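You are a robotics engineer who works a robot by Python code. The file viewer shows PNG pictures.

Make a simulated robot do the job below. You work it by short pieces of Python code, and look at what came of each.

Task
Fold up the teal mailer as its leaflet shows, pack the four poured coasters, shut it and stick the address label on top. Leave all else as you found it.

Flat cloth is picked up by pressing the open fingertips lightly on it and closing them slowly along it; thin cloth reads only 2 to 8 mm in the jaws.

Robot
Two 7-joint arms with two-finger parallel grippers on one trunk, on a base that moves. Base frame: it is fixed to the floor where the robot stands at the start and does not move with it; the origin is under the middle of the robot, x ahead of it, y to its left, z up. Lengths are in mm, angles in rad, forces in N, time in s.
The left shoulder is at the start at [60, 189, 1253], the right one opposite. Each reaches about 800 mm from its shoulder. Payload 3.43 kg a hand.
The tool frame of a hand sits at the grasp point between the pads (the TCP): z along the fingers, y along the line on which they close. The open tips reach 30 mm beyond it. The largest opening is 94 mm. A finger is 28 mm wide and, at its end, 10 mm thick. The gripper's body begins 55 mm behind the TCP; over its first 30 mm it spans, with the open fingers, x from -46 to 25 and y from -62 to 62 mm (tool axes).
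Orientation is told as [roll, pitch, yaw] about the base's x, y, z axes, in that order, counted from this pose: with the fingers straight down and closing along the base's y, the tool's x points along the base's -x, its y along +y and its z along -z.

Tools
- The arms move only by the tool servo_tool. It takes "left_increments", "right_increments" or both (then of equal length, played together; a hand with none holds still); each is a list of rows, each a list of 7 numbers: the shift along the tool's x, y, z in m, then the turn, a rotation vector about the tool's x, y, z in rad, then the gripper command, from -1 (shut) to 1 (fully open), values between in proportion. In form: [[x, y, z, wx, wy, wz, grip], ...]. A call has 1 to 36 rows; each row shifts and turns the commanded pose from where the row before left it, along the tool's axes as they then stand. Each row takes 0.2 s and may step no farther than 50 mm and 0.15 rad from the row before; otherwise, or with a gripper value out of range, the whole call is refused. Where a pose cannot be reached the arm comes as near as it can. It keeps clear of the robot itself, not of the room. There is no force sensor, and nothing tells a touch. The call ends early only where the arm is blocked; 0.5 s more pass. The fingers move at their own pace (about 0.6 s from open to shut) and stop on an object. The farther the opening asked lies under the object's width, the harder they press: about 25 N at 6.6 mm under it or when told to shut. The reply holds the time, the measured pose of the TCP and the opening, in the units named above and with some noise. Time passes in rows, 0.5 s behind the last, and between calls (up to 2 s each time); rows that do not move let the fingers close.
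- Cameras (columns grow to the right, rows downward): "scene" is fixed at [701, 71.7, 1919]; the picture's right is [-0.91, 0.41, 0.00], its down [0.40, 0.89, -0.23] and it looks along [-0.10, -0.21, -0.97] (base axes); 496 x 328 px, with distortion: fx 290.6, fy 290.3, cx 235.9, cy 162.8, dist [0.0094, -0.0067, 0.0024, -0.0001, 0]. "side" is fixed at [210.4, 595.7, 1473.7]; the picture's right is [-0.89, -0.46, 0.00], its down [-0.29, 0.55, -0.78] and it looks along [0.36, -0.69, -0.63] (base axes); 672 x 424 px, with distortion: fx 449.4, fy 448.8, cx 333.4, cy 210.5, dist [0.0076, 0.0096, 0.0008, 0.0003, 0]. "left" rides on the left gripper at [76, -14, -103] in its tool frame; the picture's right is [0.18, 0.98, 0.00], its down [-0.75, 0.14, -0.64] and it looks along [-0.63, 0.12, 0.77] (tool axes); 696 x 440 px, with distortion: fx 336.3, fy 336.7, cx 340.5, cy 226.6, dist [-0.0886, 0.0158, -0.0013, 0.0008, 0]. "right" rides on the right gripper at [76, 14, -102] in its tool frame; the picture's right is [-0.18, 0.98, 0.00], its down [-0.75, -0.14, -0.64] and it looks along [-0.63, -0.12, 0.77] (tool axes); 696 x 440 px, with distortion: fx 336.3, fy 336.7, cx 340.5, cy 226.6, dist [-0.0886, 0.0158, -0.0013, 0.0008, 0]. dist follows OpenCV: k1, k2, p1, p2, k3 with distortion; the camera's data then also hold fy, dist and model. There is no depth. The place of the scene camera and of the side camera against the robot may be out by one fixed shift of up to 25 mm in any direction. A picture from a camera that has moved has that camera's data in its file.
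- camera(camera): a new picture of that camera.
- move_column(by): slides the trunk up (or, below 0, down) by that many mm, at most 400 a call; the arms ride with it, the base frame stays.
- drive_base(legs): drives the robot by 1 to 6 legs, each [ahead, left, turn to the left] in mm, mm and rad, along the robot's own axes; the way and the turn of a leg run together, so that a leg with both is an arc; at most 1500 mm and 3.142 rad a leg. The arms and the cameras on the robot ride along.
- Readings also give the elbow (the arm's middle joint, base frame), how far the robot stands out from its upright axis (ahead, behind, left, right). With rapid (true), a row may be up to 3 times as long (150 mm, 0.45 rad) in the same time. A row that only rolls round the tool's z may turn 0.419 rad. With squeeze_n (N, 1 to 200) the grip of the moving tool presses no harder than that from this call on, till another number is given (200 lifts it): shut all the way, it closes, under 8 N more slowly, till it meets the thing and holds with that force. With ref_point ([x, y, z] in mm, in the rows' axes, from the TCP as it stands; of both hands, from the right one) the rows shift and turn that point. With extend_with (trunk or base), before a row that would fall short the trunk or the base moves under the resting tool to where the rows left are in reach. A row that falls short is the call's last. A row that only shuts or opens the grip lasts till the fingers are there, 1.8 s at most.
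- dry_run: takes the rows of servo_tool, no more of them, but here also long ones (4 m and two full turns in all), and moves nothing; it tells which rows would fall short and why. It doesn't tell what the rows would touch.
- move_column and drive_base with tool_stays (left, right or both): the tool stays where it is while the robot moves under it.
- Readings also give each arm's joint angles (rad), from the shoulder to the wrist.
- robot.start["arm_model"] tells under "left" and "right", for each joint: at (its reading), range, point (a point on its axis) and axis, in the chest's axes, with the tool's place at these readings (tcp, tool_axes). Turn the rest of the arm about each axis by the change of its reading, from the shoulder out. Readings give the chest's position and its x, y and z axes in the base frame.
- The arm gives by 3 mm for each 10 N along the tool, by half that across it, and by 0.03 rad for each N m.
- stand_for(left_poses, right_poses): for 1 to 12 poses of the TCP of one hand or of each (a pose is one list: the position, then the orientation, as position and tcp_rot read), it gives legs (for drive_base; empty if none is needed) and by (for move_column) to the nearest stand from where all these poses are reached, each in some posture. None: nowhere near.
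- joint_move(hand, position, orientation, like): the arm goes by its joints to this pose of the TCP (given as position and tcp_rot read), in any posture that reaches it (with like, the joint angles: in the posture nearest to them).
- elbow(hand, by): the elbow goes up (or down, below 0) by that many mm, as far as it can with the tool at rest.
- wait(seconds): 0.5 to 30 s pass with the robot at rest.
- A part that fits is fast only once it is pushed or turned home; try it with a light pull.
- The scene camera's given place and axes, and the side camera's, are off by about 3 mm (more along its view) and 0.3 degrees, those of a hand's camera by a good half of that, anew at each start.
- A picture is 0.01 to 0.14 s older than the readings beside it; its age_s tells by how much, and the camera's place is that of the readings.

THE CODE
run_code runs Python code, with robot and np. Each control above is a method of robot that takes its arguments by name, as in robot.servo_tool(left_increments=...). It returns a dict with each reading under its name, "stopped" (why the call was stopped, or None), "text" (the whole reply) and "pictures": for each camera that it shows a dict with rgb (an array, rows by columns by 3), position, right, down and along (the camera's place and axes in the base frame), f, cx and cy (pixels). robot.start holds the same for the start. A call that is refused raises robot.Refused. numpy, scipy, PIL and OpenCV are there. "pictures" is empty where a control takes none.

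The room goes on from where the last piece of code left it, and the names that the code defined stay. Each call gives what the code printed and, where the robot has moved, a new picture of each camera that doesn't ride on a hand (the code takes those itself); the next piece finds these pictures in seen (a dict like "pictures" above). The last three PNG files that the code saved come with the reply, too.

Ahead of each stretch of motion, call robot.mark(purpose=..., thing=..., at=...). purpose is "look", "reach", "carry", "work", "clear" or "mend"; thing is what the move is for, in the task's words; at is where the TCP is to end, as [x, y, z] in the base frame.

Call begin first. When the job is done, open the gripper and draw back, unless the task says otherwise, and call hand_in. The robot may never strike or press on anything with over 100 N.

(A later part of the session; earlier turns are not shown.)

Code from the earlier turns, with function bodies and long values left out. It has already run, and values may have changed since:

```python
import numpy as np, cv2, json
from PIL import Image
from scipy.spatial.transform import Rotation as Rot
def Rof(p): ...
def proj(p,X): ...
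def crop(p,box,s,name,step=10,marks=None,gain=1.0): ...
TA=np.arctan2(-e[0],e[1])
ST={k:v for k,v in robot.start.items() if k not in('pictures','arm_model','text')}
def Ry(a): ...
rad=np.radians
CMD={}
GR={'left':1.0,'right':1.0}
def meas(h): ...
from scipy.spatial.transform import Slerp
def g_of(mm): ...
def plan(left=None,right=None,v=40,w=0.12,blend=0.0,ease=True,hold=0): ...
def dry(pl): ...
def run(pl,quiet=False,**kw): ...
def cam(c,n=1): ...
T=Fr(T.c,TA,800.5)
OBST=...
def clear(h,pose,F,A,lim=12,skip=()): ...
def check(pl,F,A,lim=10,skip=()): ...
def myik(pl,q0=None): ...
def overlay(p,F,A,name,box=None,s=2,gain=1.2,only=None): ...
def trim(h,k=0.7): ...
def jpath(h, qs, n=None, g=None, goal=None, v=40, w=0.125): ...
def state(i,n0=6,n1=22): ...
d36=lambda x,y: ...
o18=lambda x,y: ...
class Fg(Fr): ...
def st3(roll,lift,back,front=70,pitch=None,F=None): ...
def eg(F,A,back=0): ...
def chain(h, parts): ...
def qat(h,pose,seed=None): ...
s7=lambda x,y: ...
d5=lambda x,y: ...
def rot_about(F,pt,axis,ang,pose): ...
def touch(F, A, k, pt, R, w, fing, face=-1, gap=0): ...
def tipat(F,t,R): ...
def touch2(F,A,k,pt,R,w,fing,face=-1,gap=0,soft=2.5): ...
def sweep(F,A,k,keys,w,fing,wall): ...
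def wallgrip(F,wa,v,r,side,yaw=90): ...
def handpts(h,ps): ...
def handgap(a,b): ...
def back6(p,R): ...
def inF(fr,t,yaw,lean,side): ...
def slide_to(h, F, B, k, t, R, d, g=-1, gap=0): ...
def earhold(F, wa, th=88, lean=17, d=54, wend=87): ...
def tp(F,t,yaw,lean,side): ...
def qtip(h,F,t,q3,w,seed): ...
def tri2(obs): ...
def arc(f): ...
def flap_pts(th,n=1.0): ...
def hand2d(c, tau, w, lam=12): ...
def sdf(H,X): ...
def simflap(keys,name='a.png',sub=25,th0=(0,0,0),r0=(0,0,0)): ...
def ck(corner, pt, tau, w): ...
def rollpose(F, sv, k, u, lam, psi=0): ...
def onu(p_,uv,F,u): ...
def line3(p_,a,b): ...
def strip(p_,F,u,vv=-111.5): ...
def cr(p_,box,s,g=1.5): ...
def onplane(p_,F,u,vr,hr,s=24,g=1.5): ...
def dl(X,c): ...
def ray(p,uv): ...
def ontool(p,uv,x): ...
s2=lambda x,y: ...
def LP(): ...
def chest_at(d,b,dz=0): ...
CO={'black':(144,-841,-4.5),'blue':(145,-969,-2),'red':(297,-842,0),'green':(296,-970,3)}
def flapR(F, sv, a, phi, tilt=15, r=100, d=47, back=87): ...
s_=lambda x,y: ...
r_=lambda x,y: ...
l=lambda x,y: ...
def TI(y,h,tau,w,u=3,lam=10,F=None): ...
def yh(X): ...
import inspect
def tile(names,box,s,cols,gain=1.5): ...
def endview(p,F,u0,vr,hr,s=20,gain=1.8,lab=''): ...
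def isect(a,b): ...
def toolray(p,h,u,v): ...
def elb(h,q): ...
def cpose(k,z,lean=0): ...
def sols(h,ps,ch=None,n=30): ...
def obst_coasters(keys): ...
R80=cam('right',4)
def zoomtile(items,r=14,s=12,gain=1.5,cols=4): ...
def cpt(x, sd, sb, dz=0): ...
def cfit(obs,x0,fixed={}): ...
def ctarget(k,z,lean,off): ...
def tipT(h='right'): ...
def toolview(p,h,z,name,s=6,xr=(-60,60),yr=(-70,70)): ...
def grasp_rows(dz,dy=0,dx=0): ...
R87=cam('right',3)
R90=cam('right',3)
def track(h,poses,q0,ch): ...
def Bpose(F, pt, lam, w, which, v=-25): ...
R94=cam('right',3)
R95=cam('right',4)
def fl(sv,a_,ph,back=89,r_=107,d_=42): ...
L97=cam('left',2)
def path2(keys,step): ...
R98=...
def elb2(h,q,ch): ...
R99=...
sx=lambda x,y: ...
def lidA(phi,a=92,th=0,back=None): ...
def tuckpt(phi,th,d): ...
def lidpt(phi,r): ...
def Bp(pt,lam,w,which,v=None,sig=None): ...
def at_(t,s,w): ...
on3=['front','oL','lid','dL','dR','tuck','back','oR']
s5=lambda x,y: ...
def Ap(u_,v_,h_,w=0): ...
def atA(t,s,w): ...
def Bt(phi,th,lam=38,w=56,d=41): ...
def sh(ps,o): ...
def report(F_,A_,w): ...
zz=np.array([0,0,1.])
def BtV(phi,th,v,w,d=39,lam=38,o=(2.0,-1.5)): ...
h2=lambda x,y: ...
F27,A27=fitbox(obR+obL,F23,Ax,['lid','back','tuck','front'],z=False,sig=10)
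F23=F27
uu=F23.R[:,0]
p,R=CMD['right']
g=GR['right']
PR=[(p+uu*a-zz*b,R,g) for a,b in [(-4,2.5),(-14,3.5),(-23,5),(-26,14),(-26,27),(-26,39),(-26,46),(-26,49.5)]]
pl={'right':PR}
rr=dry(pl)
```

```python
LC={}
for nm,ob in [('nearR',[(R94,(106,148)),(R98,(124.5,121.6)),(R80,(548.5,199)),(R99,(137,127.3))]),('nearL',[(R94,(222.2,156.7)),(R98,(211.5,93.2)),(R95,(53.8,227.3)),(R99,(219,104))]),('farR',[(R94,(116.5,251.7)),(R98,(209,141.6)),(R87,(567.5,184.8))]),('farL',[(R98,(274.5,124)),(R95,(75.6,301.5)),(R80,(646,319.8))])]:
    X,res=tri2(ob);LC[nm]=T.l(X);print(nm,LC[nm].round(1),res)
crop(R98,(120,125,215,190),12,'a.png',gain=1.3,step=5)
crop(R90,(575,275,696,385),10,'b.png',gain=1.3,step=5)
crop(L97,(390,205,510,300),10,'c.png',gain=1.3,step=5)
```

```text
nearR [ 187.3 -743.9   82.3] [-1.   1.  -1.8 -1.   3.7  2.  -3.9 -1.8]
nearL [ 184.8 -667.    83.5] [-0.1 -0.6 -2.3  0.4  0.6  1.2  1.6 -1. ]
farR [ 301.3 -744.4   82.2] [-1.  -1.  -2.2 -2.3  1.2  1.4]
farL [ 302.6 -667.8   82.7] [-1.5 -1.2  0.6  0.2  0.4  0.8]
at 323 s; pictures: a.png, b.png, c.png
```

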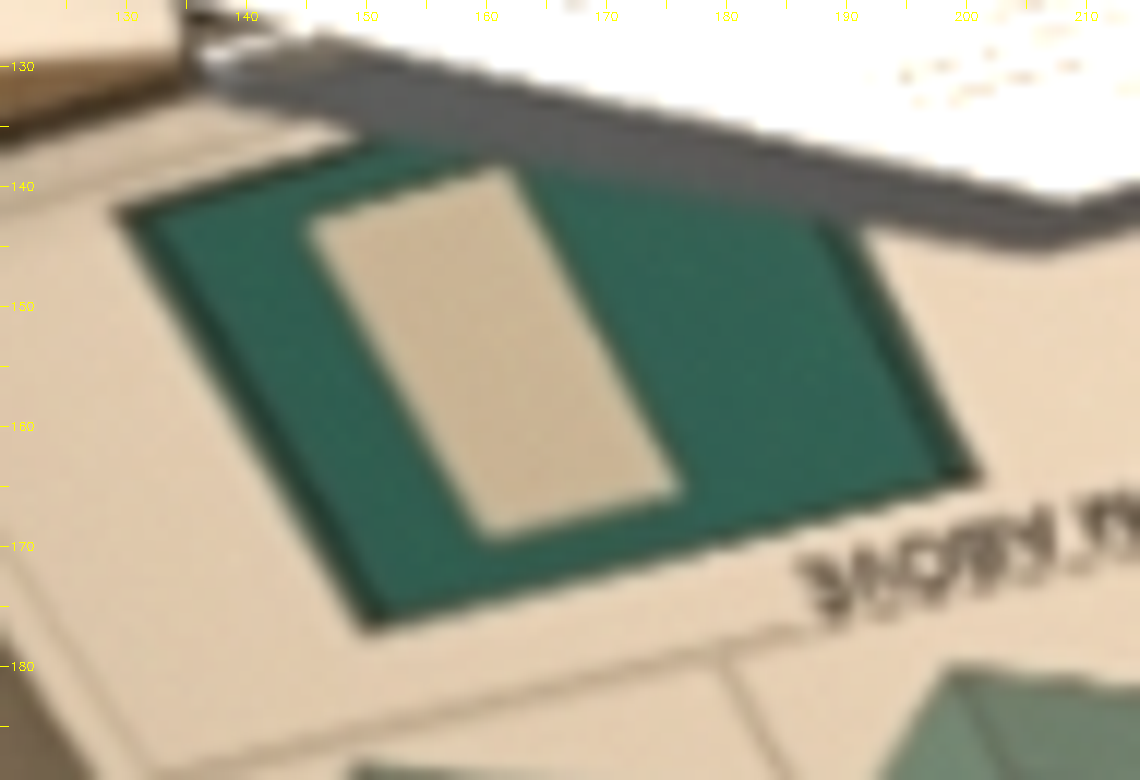

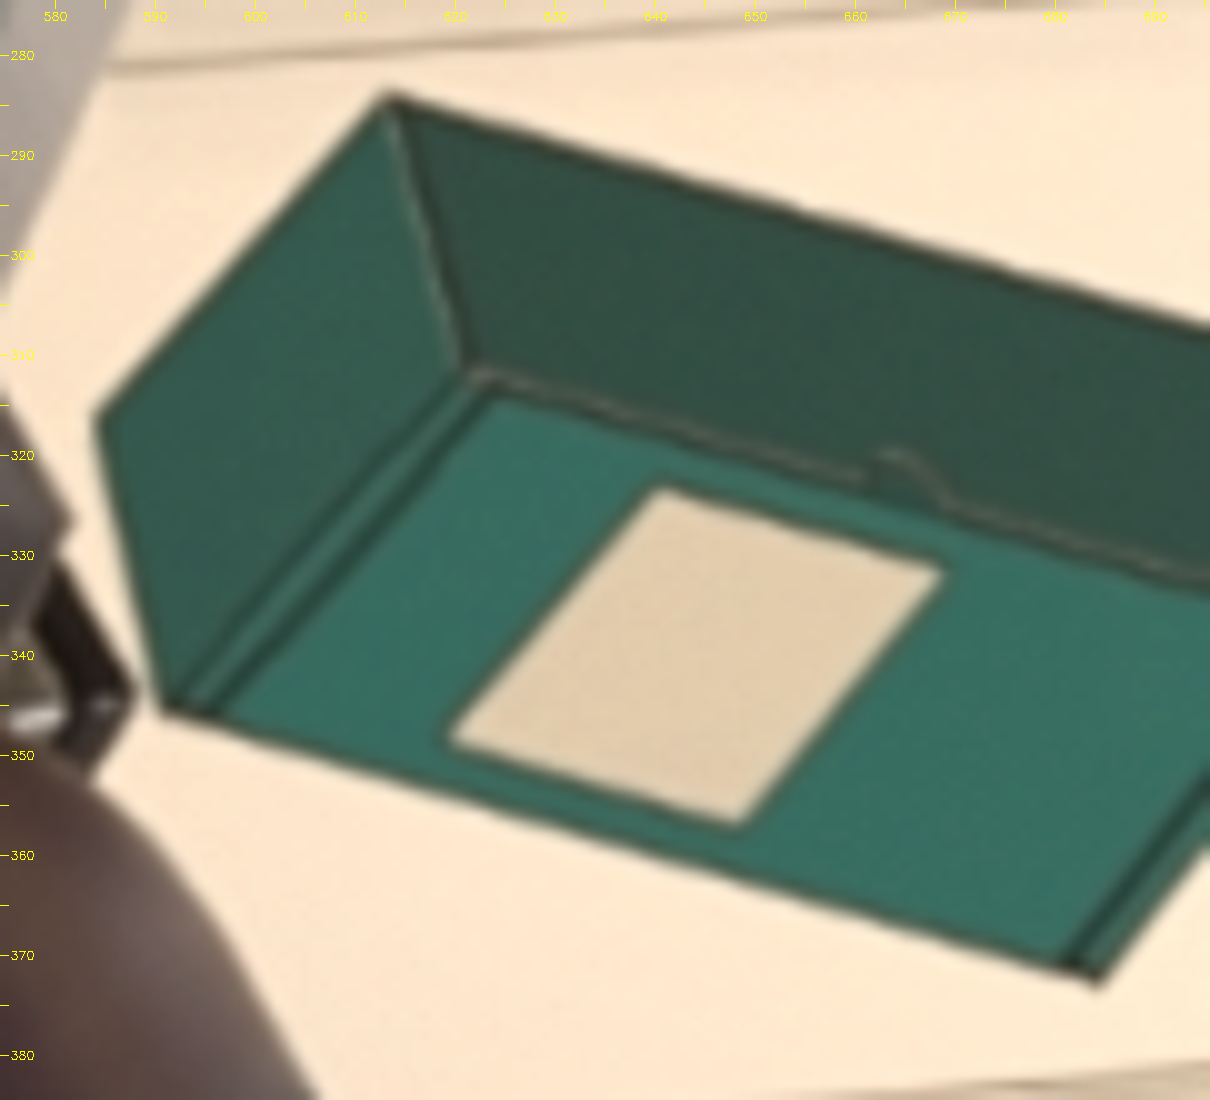

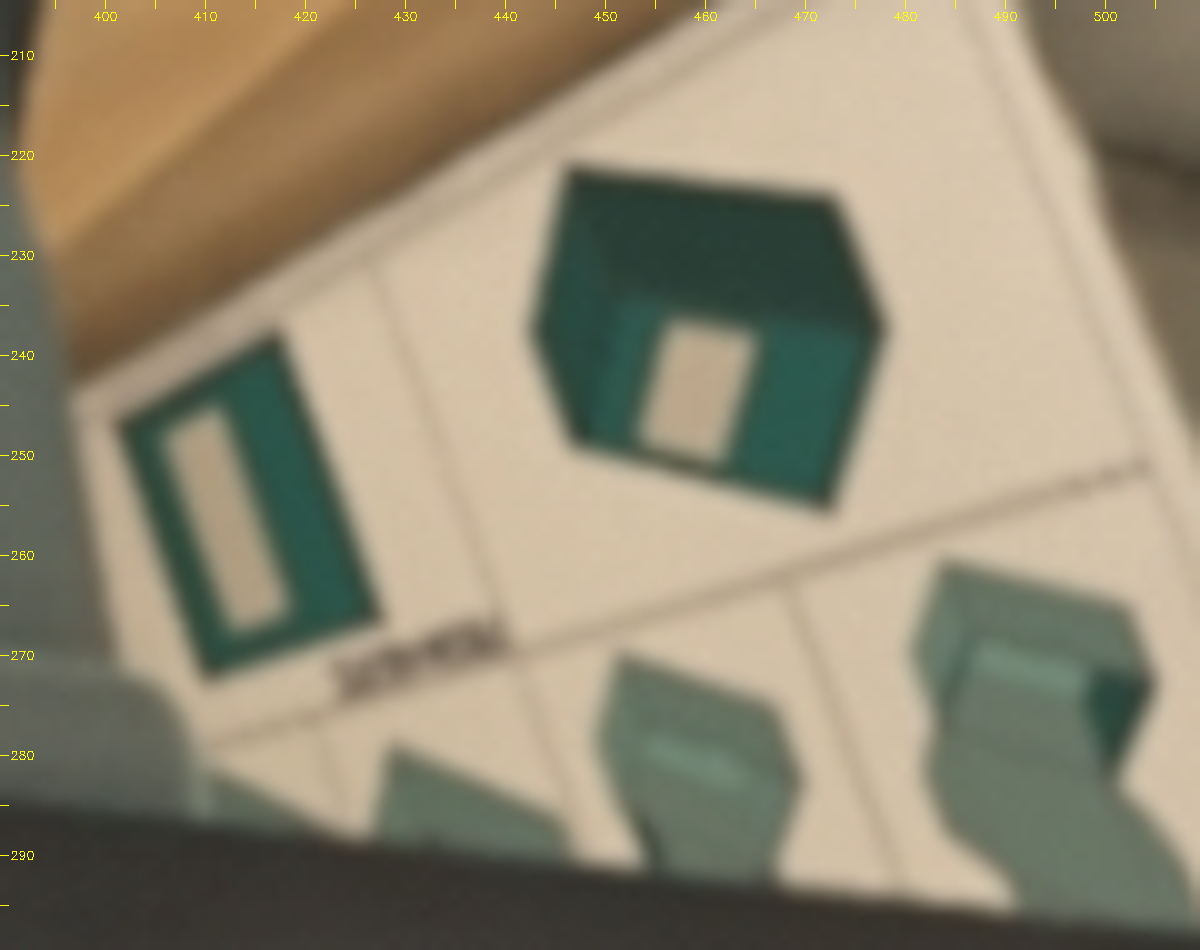

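```python
def nrm(p,uv):
    o,dd=ray(p,*uv);y=Rof(p)@dd;return y[:2]/y[2]
src=np.float32([nrm(R90,x) for x in [(620.7,312),(590.5,345.7),(684.5,373.2),(665.3,323.7)]]);dst=np.float32([(-78,-118),(78,-118),(78,118),(-78,0)])
H=cv2.getPerspectiveTransform(src,dst)
Q=cv2.perspectiveTransform(np.float32([[nrm(R90,x) for x in [(640.3,323),(669,331.7),(648.5,357),(619,348.4)]]]),H)[0];print(Q.round(0),Q.mean(0))
src=np.float32([nrm(L97,x) for x in [(401,247),(410,273),(427.7,266.7),(417.5,237)]]);dst=np.float32([(-78,-118),(78,-118),(78,118),(-78,118)])
H=cv2.getPerspectiveTransform(src,dst)
Q=cv2.perspectiveTransform(np.float32([[nrm(L97,x) for x in [(405.5,248),(411.5,244.7),(418.7,265.5),(412.7,268)]]]),H)[0];print(Q.round(0),Q.mean(0))
print(ST['left_joint angles'],ST['right_joint angles'],T.l(F23.c),np.degrees(F23.th-TA))
```

```text
[[-56. -54.]
 [-52.  21.]
 [ 59.  22.]
 [ 58. -53.]] [  2.3 -16.1]
[[-60. -64.]
 [-59.  23.]
 [ 56.  23.]
 [ 57. -60.]] [ -1.6 -19.3]
[0.01, 1.11, 0.819, 1.506, -0.311, -1.489, -0.089] [-0.461, 0.963, 0.679, 1.504, -0.227, -0.771, -1.112] [ 140.1 -475.6    1.9] 4.505424225748437
at 323 s; pictures: none, as the robot has not moved
```

```python
src=np.float32([nrm(R98,x) for x in [(128.5,141.8),(150,177.5),(201.7,164.5),(182.7,127.2)]]);dst=np.float32([(-78,-118),(78,-118),(78,118),(-78,118)])
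Q=cv2.perspectiveTransform(np.float32([[nrm(R98,x) for x in [(144.5,143),(162,138.3),(176.5,165.7),(160,169.8)]]]),cv2.getPerspectiveTransform(src,dst))[0];print(Q.round(0),Q.mean(0))
p,R=CMD['right'];g=GR['right']
PR=[(p+uu*a+zz*b,R,g) for a,b in [(0,7),(-4,22)]]
robot.mark(purpose='clear',thing="the shut lid",at=PR[-1][0].tolist())
r=run({'right':PR})
R107=cam('right',3);L107=cam('left',3);Ax=lidA(0,90,90);Ax['front']=87
overlay(R107,F23,Ax,'a.png',s=2,only=on3);overlay(L107,F23,Ax,'b.png',s=2,only=['front','oL']);report(F23,Ax,47.5)
```

```text
[[-58. -59.]
 [-58.  18.]
 [ 58.  16.]
 [ 58. -59.]] [ -0.2 -21.1]
left err [ 0.2 -0.8  6.2] [ -7.5 -16.8  -5.9] open 0.0 q [0.01, 1.11, 0.82, 1.51, -0.31, -1.49, -0.09]
right err [-2.8  1.8  0.5] [1.4 3.5 4.8] open 47.1 q [-0.46, 0.89, 0.68, 1.57, -0.24, -0.76, -1.1]
crease [-74.9  -0.   74.5] tip [-76.8  -0.    6.4] front top [-80.1  -0.   73.3] hinge [73.4 -0.  72.6]
inner [-93.6  44.6  59.9] tuck [ 12.8  44.6 -18.7] lid [167.   44.6  12.8]
outer [-101.    44.6   54.2] tuck [ 18.5  44.6 -26. ] lid [174.3  44.6  18.5]
upper [-56.1  44.6  89. ] tuck [-16.3  44.6  18.9] lid [129.4  44.6 -16.3]
left contact [-42.2 121.2  72.4]
at 324 s; pictures: scene, side, a.png, b.png
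```

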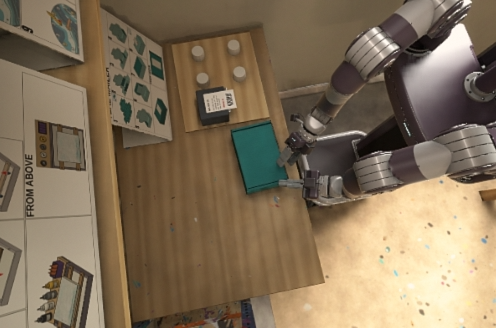

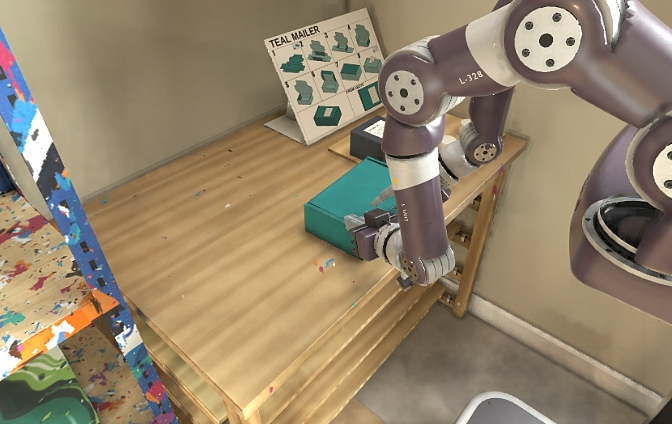

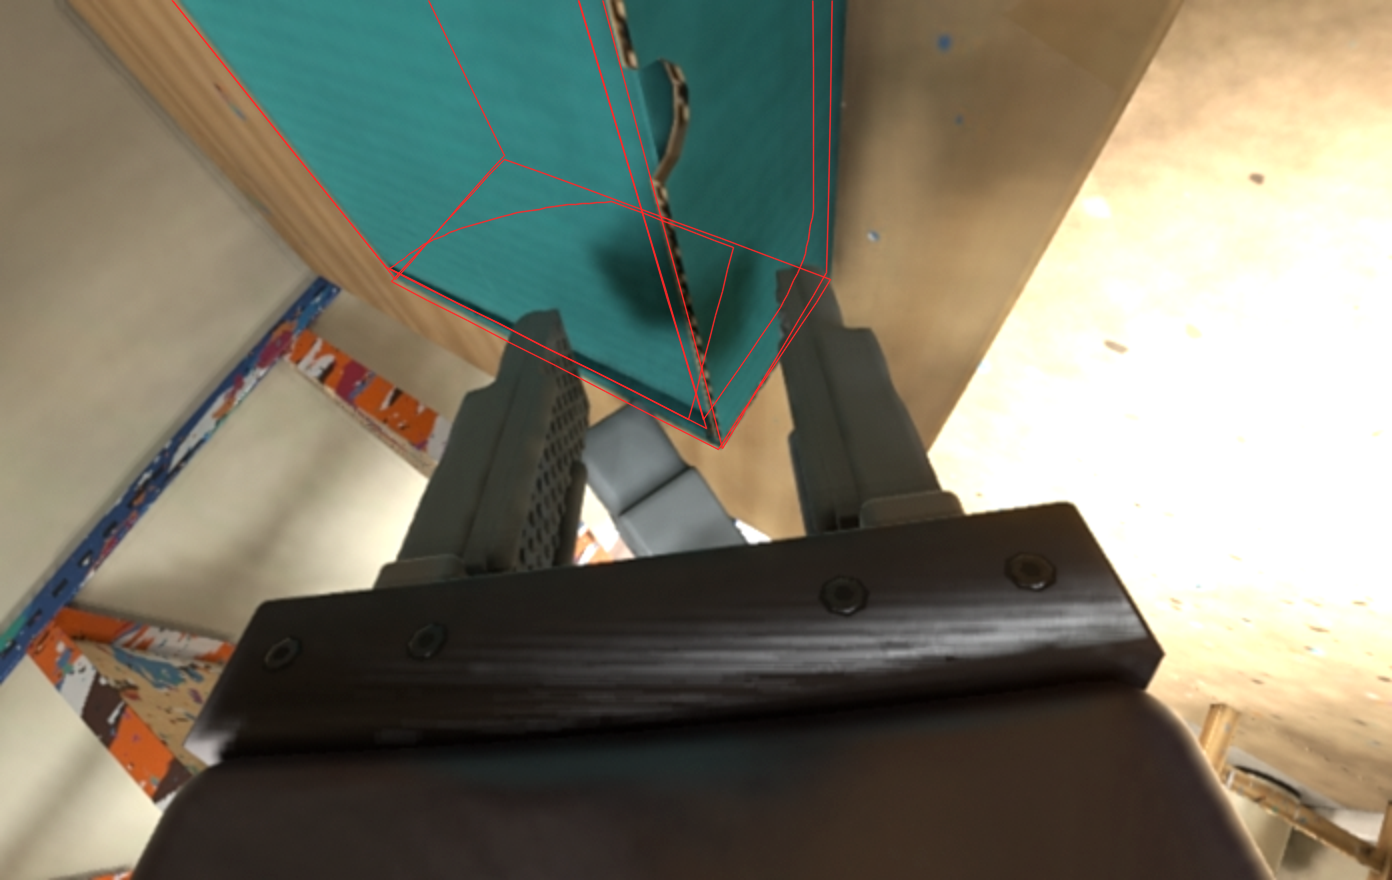

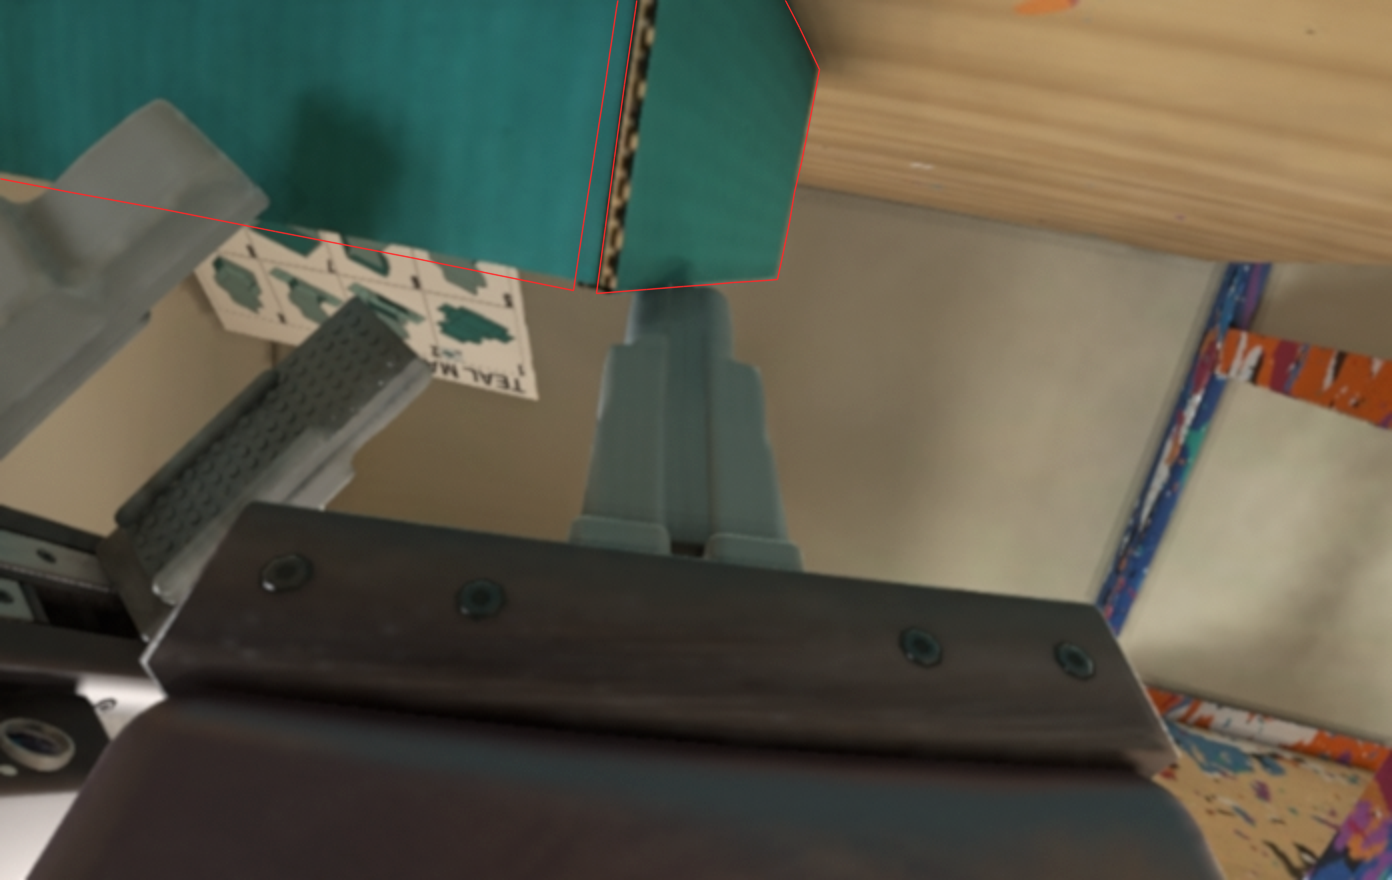

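```python
AC=lidA(-1.2,90,90);AC['front']=87
OBST['label']=((185,303),(-745,-667),(81.5,84));OBST['disp']=((213,327),(-767,-645),(0,82))
for k,(d_,b_,y_) in CO.items(): OBST['cup'+k]=((d_-27,d_+27),(b_-27,b_+27),(9,42))
trim('right',0.6)
pre=tp(T,[160,-706.5,82.7],90,89,0)
p,R=CMD['right'];slR=Slerp([0,1],Rot.from_matrix([R,pre[1]]))
def atR(t,s,w): Rs=slR(s).as_matrix();return tipat(T,t,Rs),Rs,g_of(w)
t0=T.l(p+R[:,2]*29.5);print(t0)
wp=[(*atR([38,-470,100],0.15,47),35),(*atR([36,-610,100],0.6,42),42),(*atR([100,-700,86],0.95,36),40),(*pre,g_of(34),30)]
PR=plan(right=wp,blend=0.9)['right']
p,R=CMD['left'];tl=F23.l(p+R[:,2]*29.5);print(tl)
wl=[(tipat(F23,tl+[-2,2,20],R),R,-1,16),(tipat(F23,[-125,185,135],R),R,g_of(60),35)]
PL=plan(left=wl,blend=0.6)['left']
n=max(len(PL),len(PR));pl={'left':PL+[PL[-1]]*(n-len(PL)),'right':PR+[PR[-1]]*(n-len(PR))}
for ps in PR: print(np.round(T.l(ps[0]+ps[1][:,2]*29.5)).tolist(),end=' ')
print();check(pl,F23,AC,14);myik(pl);rr=dry(pl)
```

```text
[  59.6 -427.3   79.8]
[-38.4 120.3  77.9]
[53.0, -441.0, 86.0] [42.0, -469.0, 96.0] [38.0, -501.0, 100.0] [38.0, -536.0, 100.0] [37.0, -570.0, 100.0] [40.0, -603.0, 99.0] [54.0, -634.0, 96.0] [73.0, -662.0, 92.0] [94.0, -687.0, 88.0] [119.0, -701.0, 85.0] [146.0, -705.0, 83.0] [160.0, -706.0, 83.0] 
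left 0 {'f+/eFL': 7.5, 'f+/oL': 4.2, 'f+/sL': 4.8, 'f+/iL': 12.2, 'f-/front': 12.2, 'f-/lid': 6.2, 'f-/eFL': 1.4, 'f-/dL': 5.5, 'f-/oL': -0.4, 'f-/sL': -0.5, 'f-/iL': 3.3}
left 1 {'f-/oL': 11.0, 'f-/sL': 10.1, 'f-/iL': 13.8}
right 11 {'body/board': 13.2}
left min [0.02, 0.9, 0.82, 1.53, -0.67, -1.61, -0.34] max [0.41, 1.09, 0.98, 1.8, -0.31, -1.47, -0.09] end [0.41, 0.9, 0.98, 1.8, -0.67, -1.61, -0.34] maxstep 0.13 bad []
right min [-0.46, 0.81, 0.73, 1.02, -0.18, -1.76, -1.61] max [0.14, 1.39, 1.04, 1.7, -0.03, -0.84, -1.16] end [0.13, 1.39, 0.81, 1.02, -0.13, -1.63, -1.59] maxstep 0.17 bad []
12 rows; dry: every row is in reach
at 324 s; pictures: scene, side
```

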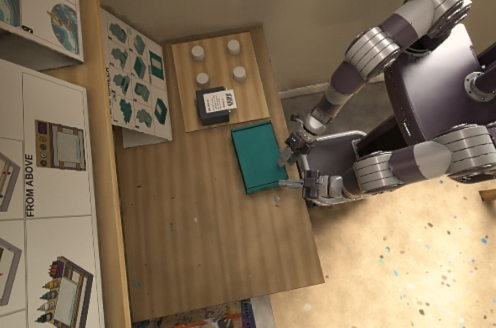

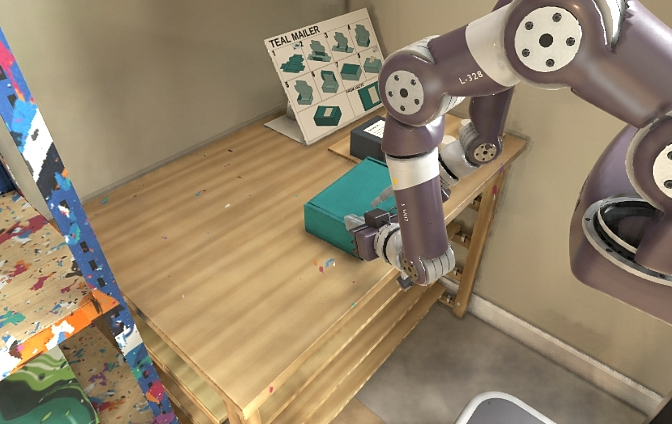

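```python
robot.mark(purpose='reach',thing='address label',at=tp(T,[201,-706.5,82.7],90,89,0)[0].tolist())
r=run(pl);print(tipT())
R108=cam('right',4);S108=cam('side',4)
Image.fromarray(np.clip(np.asarray(R108['rgb'],float)*1.1,0,255).astype(np.uint8)).resize((1392,880),Image.BICUBIC).save('a.png')
crop(S108,(290,100,490,290),5,'b.png',gain=1.2)
```

```text
left err [-3.5  0.5  1.5] [ 4.8 -4.4 -0.7] open 60.2 q [0.42, 0.88, 1.0, 1.8, -0.67, -1.61, -0.35]
right err [ 2.4  0.1 -2.2] [-0.4 -1.6  4.6] open 35.0 q [0.13, 1.4, 0.79, 1.04, -0.13, -1.64, -1.59]
[ 162.3 -705.7   80.5]
at 328 s; pictures: scene, side, a.png, b.png
```

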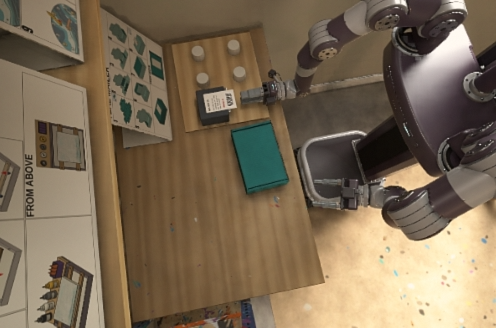

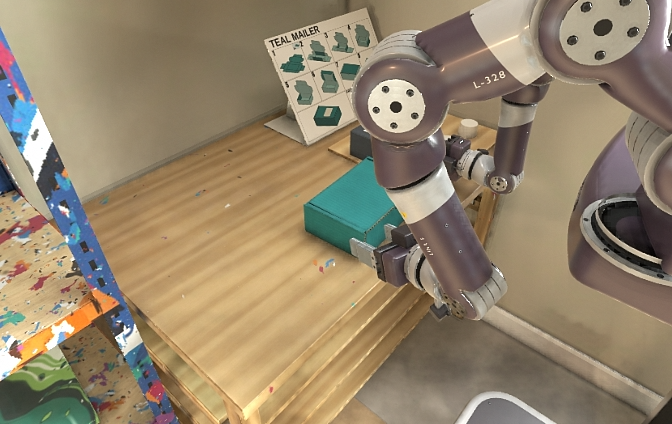

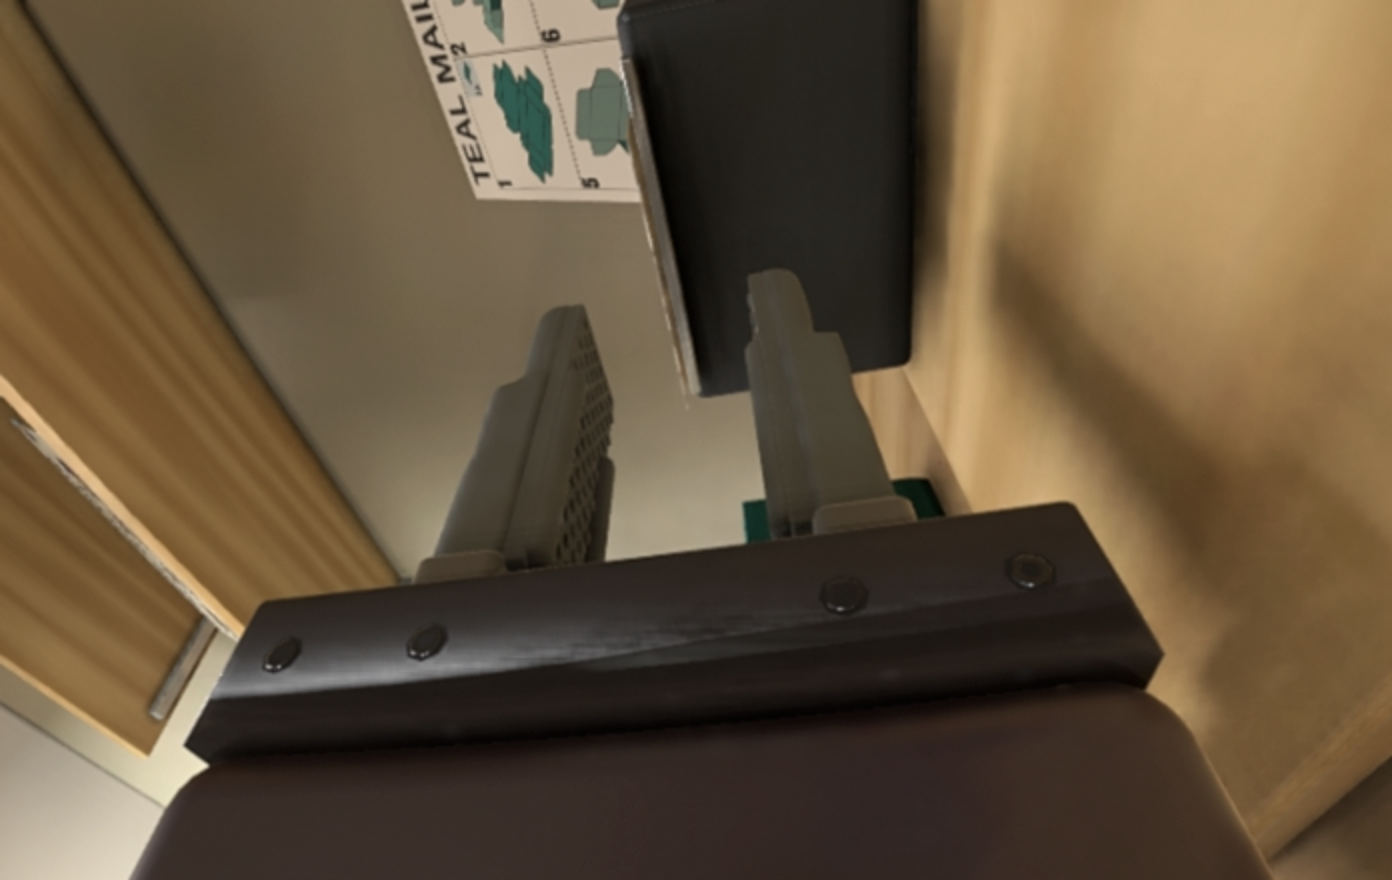

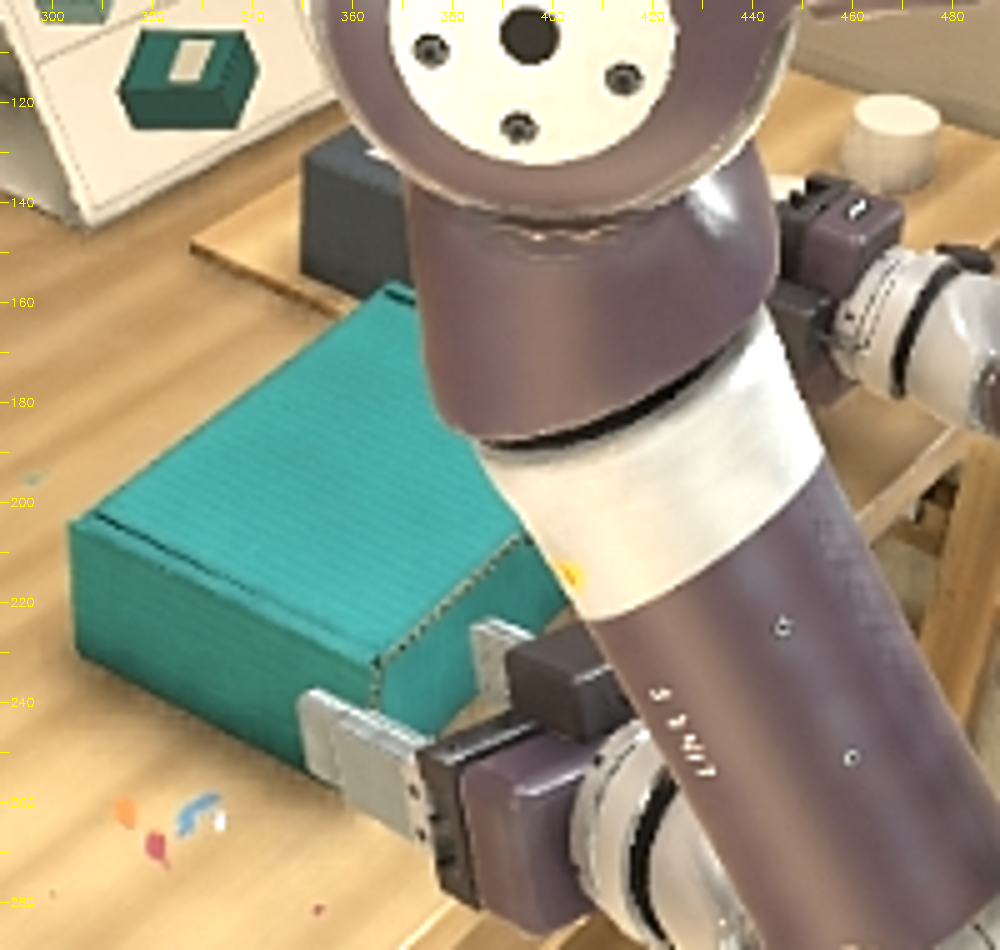

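```python
crop(R108,(295,10,375,215),6,'a.png',gain=1.7,step=5,marks=proj(R108,T.w(np.array([LC['nearR'],LC['nearL']]))))
print(proj(R108,T.w(np.array([LC['nearR'],LC['nearL']]))),T.l(R108['position']))
def ondepth(p,u_,v_,dep):
    o,dd=ray(p,u_,v_);o=T.l(o);dd=T.R.T@dd;return o+dd*(dep-o[0])/dd[0]
print('label near left corner',ondepth(R108,344,204,185.5))
for uv in [(291.5,152.5),(374,137.5)]: print('finger tip',ondepth(R108,*uv,tipT()[0]))
```

```text
[[313.6  68.8]
 [341.9 208. ]] [  29.3 -782.6   66.1]
label near left corner [ 185.5 -669.1   81.9]
finger tip [ 162.3 -717.8   97.2]
finger tip [ 162.3 -717.9   60.9]
at 328 s; pictures: a.png
```

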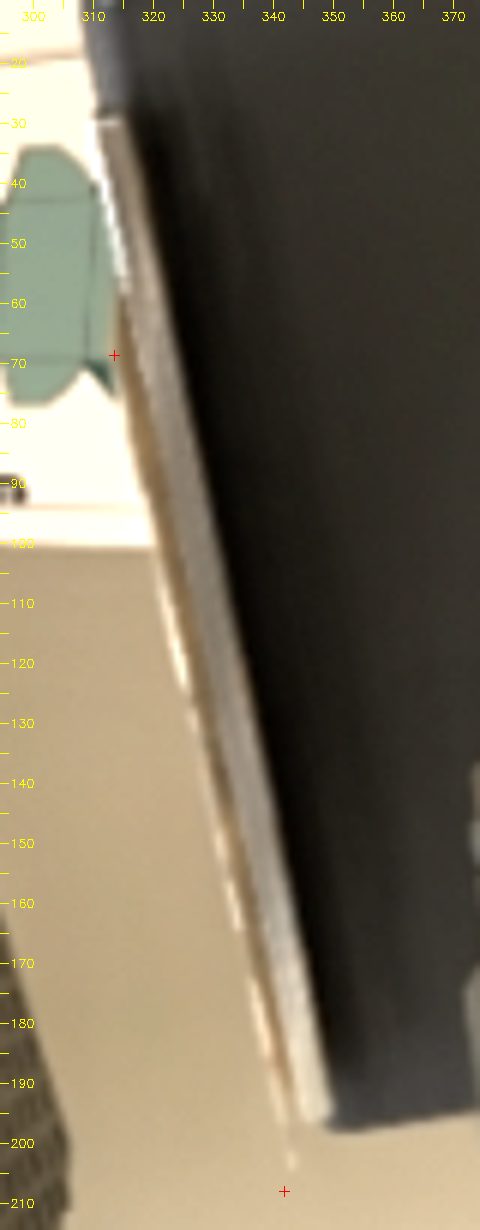

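```python
p,R=CMD['right'];dd_=T.R[:,0]
pg=p+dd_*38+zz*3.3
PR=[(p+dd_*8+zz*2.5,R,g_of(26)),(p+dd_*24+zz*3.3,R,g_of(18)),(pg,R,g_of(14)),(pg,R,g_of(14)),(pg,R,-1)]
r=run({'right':PR});print(tipT())
R109=cam('right',3)
Image.fromarray(np.clip(np.asarray(R109['rgb'],float)*1.3,0,255).astype(np.uint8)).resize((1392,880),Image.BICUBIC).save('a.png')
C109=cam('scene',3);crop(C109,(185,65,285,140),10,'b.png',gain=1.1)
```

```text
left err [-3.8  0.4  1.5] [ 4.8 -4.4 -0.7] open 60.2 q [0.42, 0.88, 1.0, 1.8, -0.67, -1.61, -0.35]
right err [ 0.5  0.3 -0.9] [ 1.6 -2.1  6.6] open 0.3 q [0.12, 1.43, 0.72, 0.98, -0.12, -1.53, -1.58]
[ 198.4 -705.9   85.1]
at 329 s; pictures: scene, side, a.png, b.png
```

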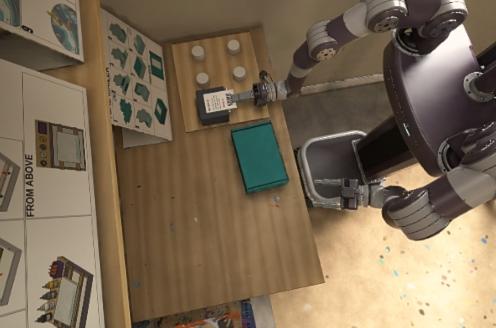

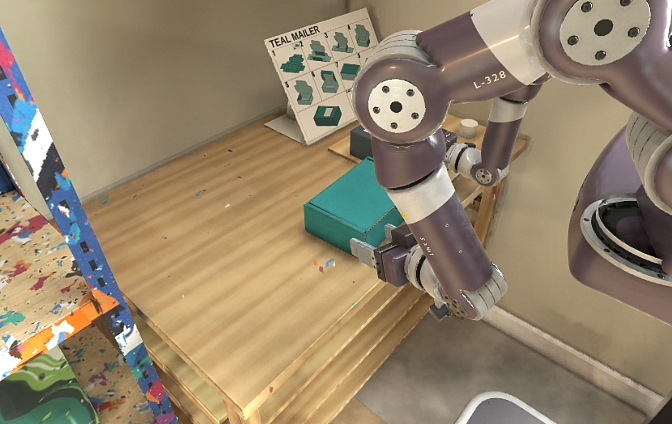

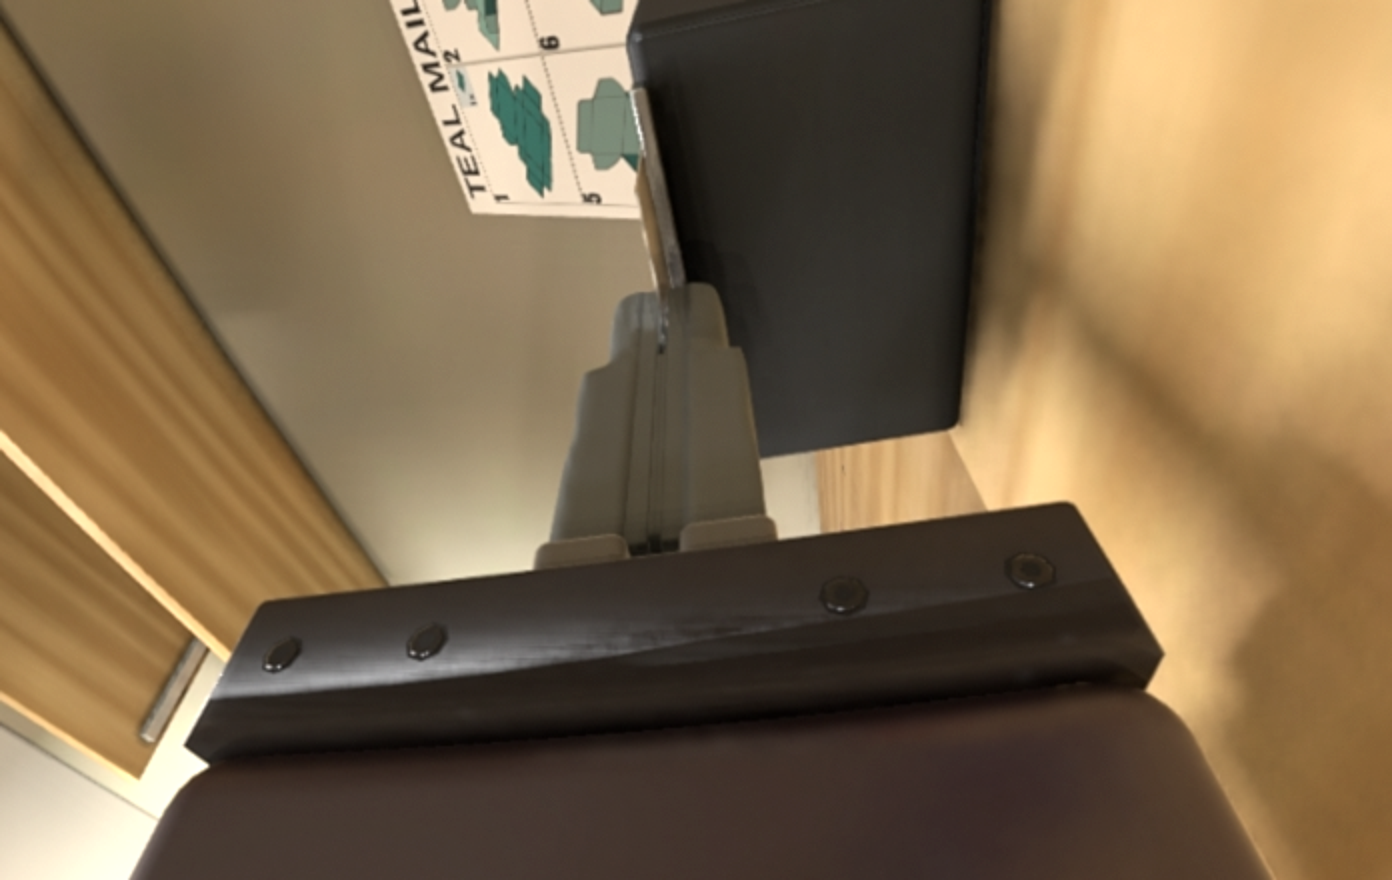

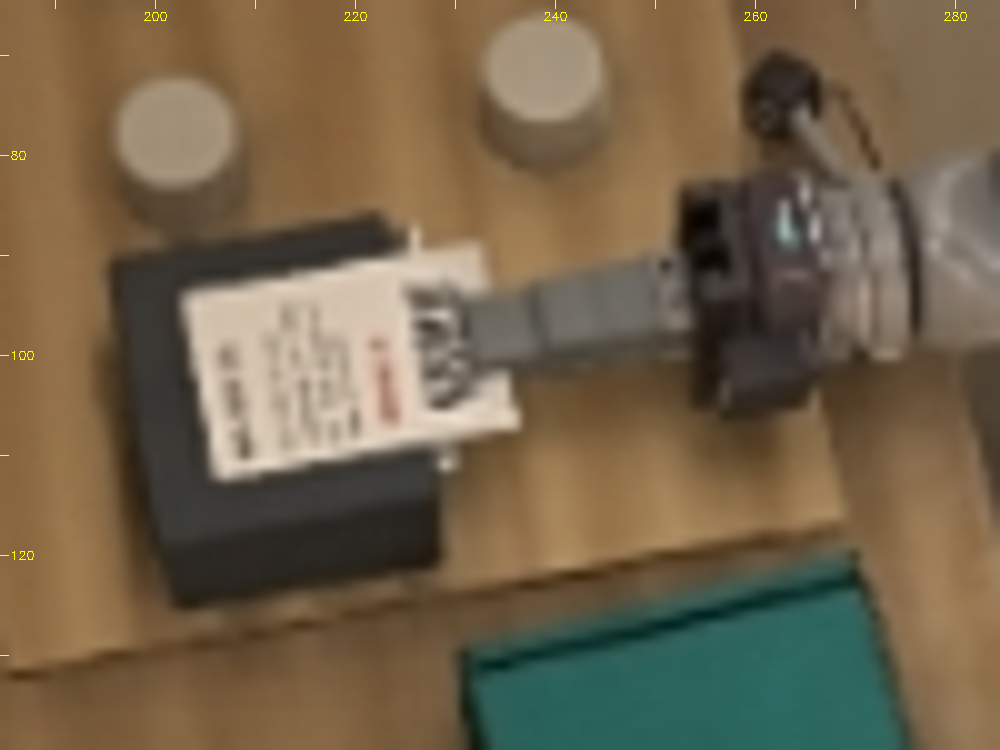

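```python
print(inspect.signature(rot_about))
p,R=CMD['right'];piv=T.w([302,-706,82.5])
def about(deg,up=0,back=0):
    M=T.R@Ry(rad(deg))@T.R.T;return piv+M@(p-piv)+zz*up-dd_*back,M@R,-1
PR=[about(2),about(5),about(7,5,2),about(7,16,6),about(7,26,10)]
print([np.round(T.l(ps[0]+ps[1][:,2]*29.5),1).tolist() for ps in PR])
robot.mark(purpose='carry',thing='address label',at=PR[-1][0].tolist())
r=run({'right':PR});print(tipT())
R110=cam('right',3)
Image.fromarray(np.clip(np.asarray(R110['rgb'],float)*1.3,0,255).astype(np.uint8)).resize((1392,880),Image.BICUBIC).save('a.png')
C110=cam('scene',3);crop(C110,(185,65,285,140),10,'b.png',gain=1.1)
```

```text
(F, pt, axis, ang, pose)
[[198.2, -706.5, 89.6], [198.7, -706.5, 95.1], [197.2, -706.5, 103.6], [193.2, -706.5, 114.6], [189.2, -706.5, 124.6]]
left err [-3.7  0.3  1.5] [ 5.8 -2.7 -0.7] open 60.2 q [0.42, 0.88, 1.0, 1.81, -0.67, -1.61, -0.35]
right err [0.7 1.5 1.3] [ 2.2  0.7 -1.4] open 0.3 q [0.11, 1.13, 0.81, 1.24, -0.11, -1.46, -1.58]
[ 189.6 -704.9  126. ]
at 331 s; pictures: scene, side, a.png, b.png
```

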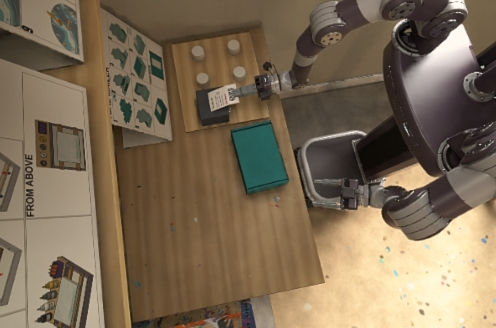

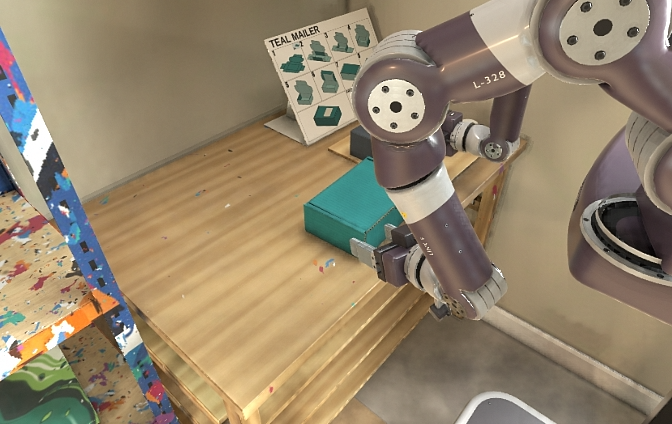

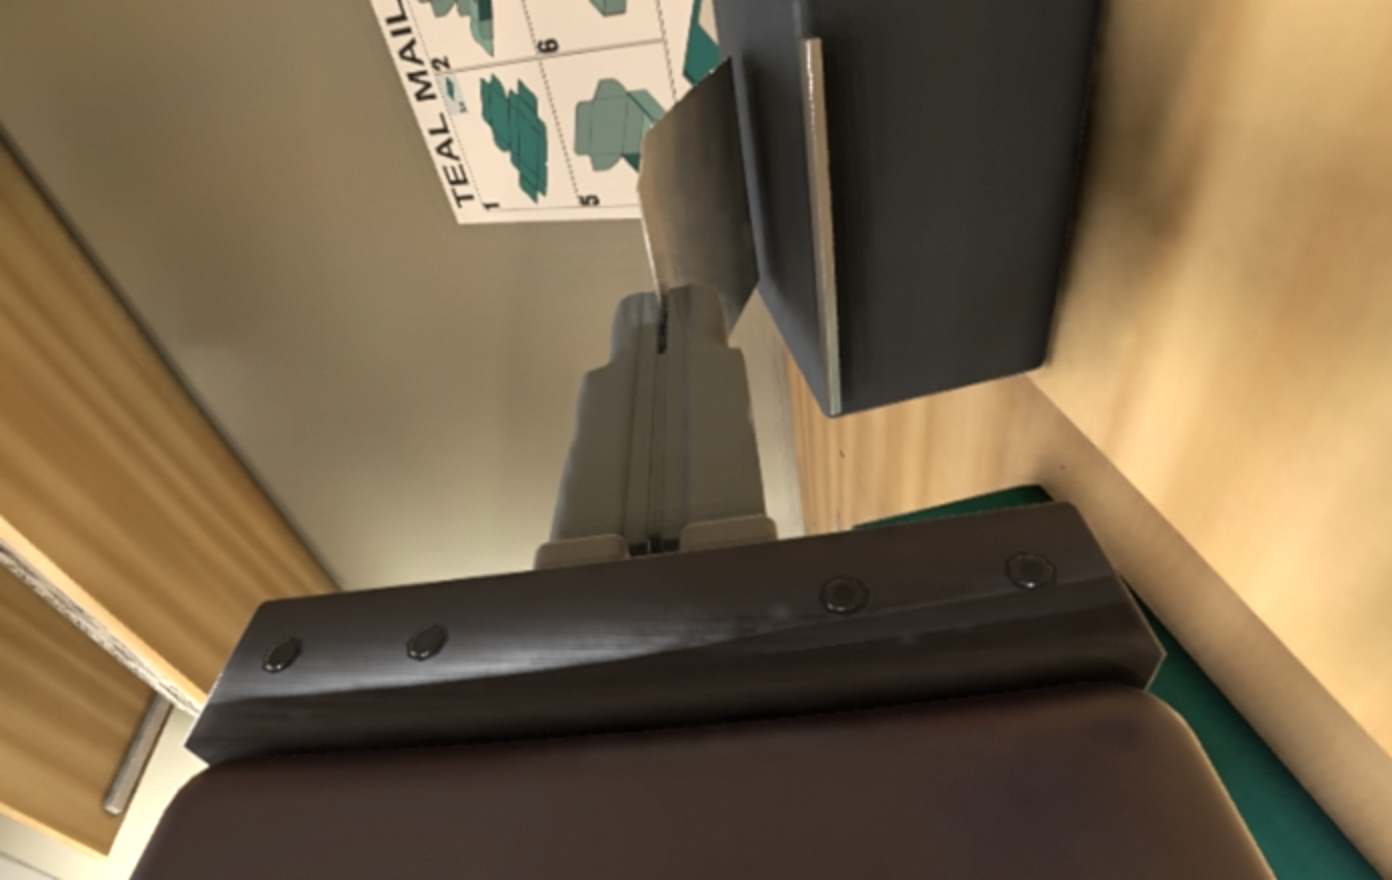

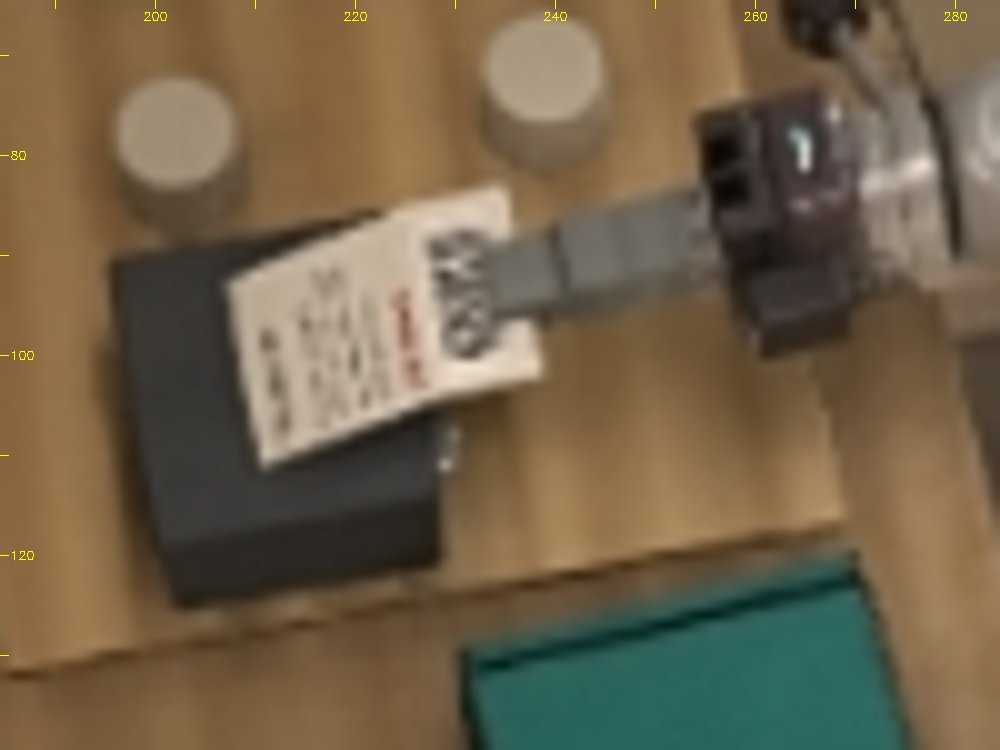

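```python
crop(R110,(300,10,400,180),7,'a.png',gain=1.8,step=5)
def onb(p,u_,v_,b_):
    o,dd=ray(p,u_,v_);o=T.l(o);dd=T.R.T@dd;return o+dd*(b_-o[1])/dd[1]
print(tipT())
for uv in [(319,93),(323,67),(335,54),(350,41),(365,28)]: print(uv,onb(R110,*uv,-743).round(1))
print(onb(R110,379,143,-666).round(1))
```

```text
[ 189.6 -704.9  126. ]
(319, 93) [ 185.2 -743.   123.8]
(323, 67) [ 222.  -743.   118.6]
(335, 54) [ 242.5 -743.   110.1]
(350, 41) [ 266.2 -743.    98.2]
(365, 28) [ 296.2 -743.    83.2]
[ 284.6 -666.    85.9]
at 331 s; pictures: a.png
```

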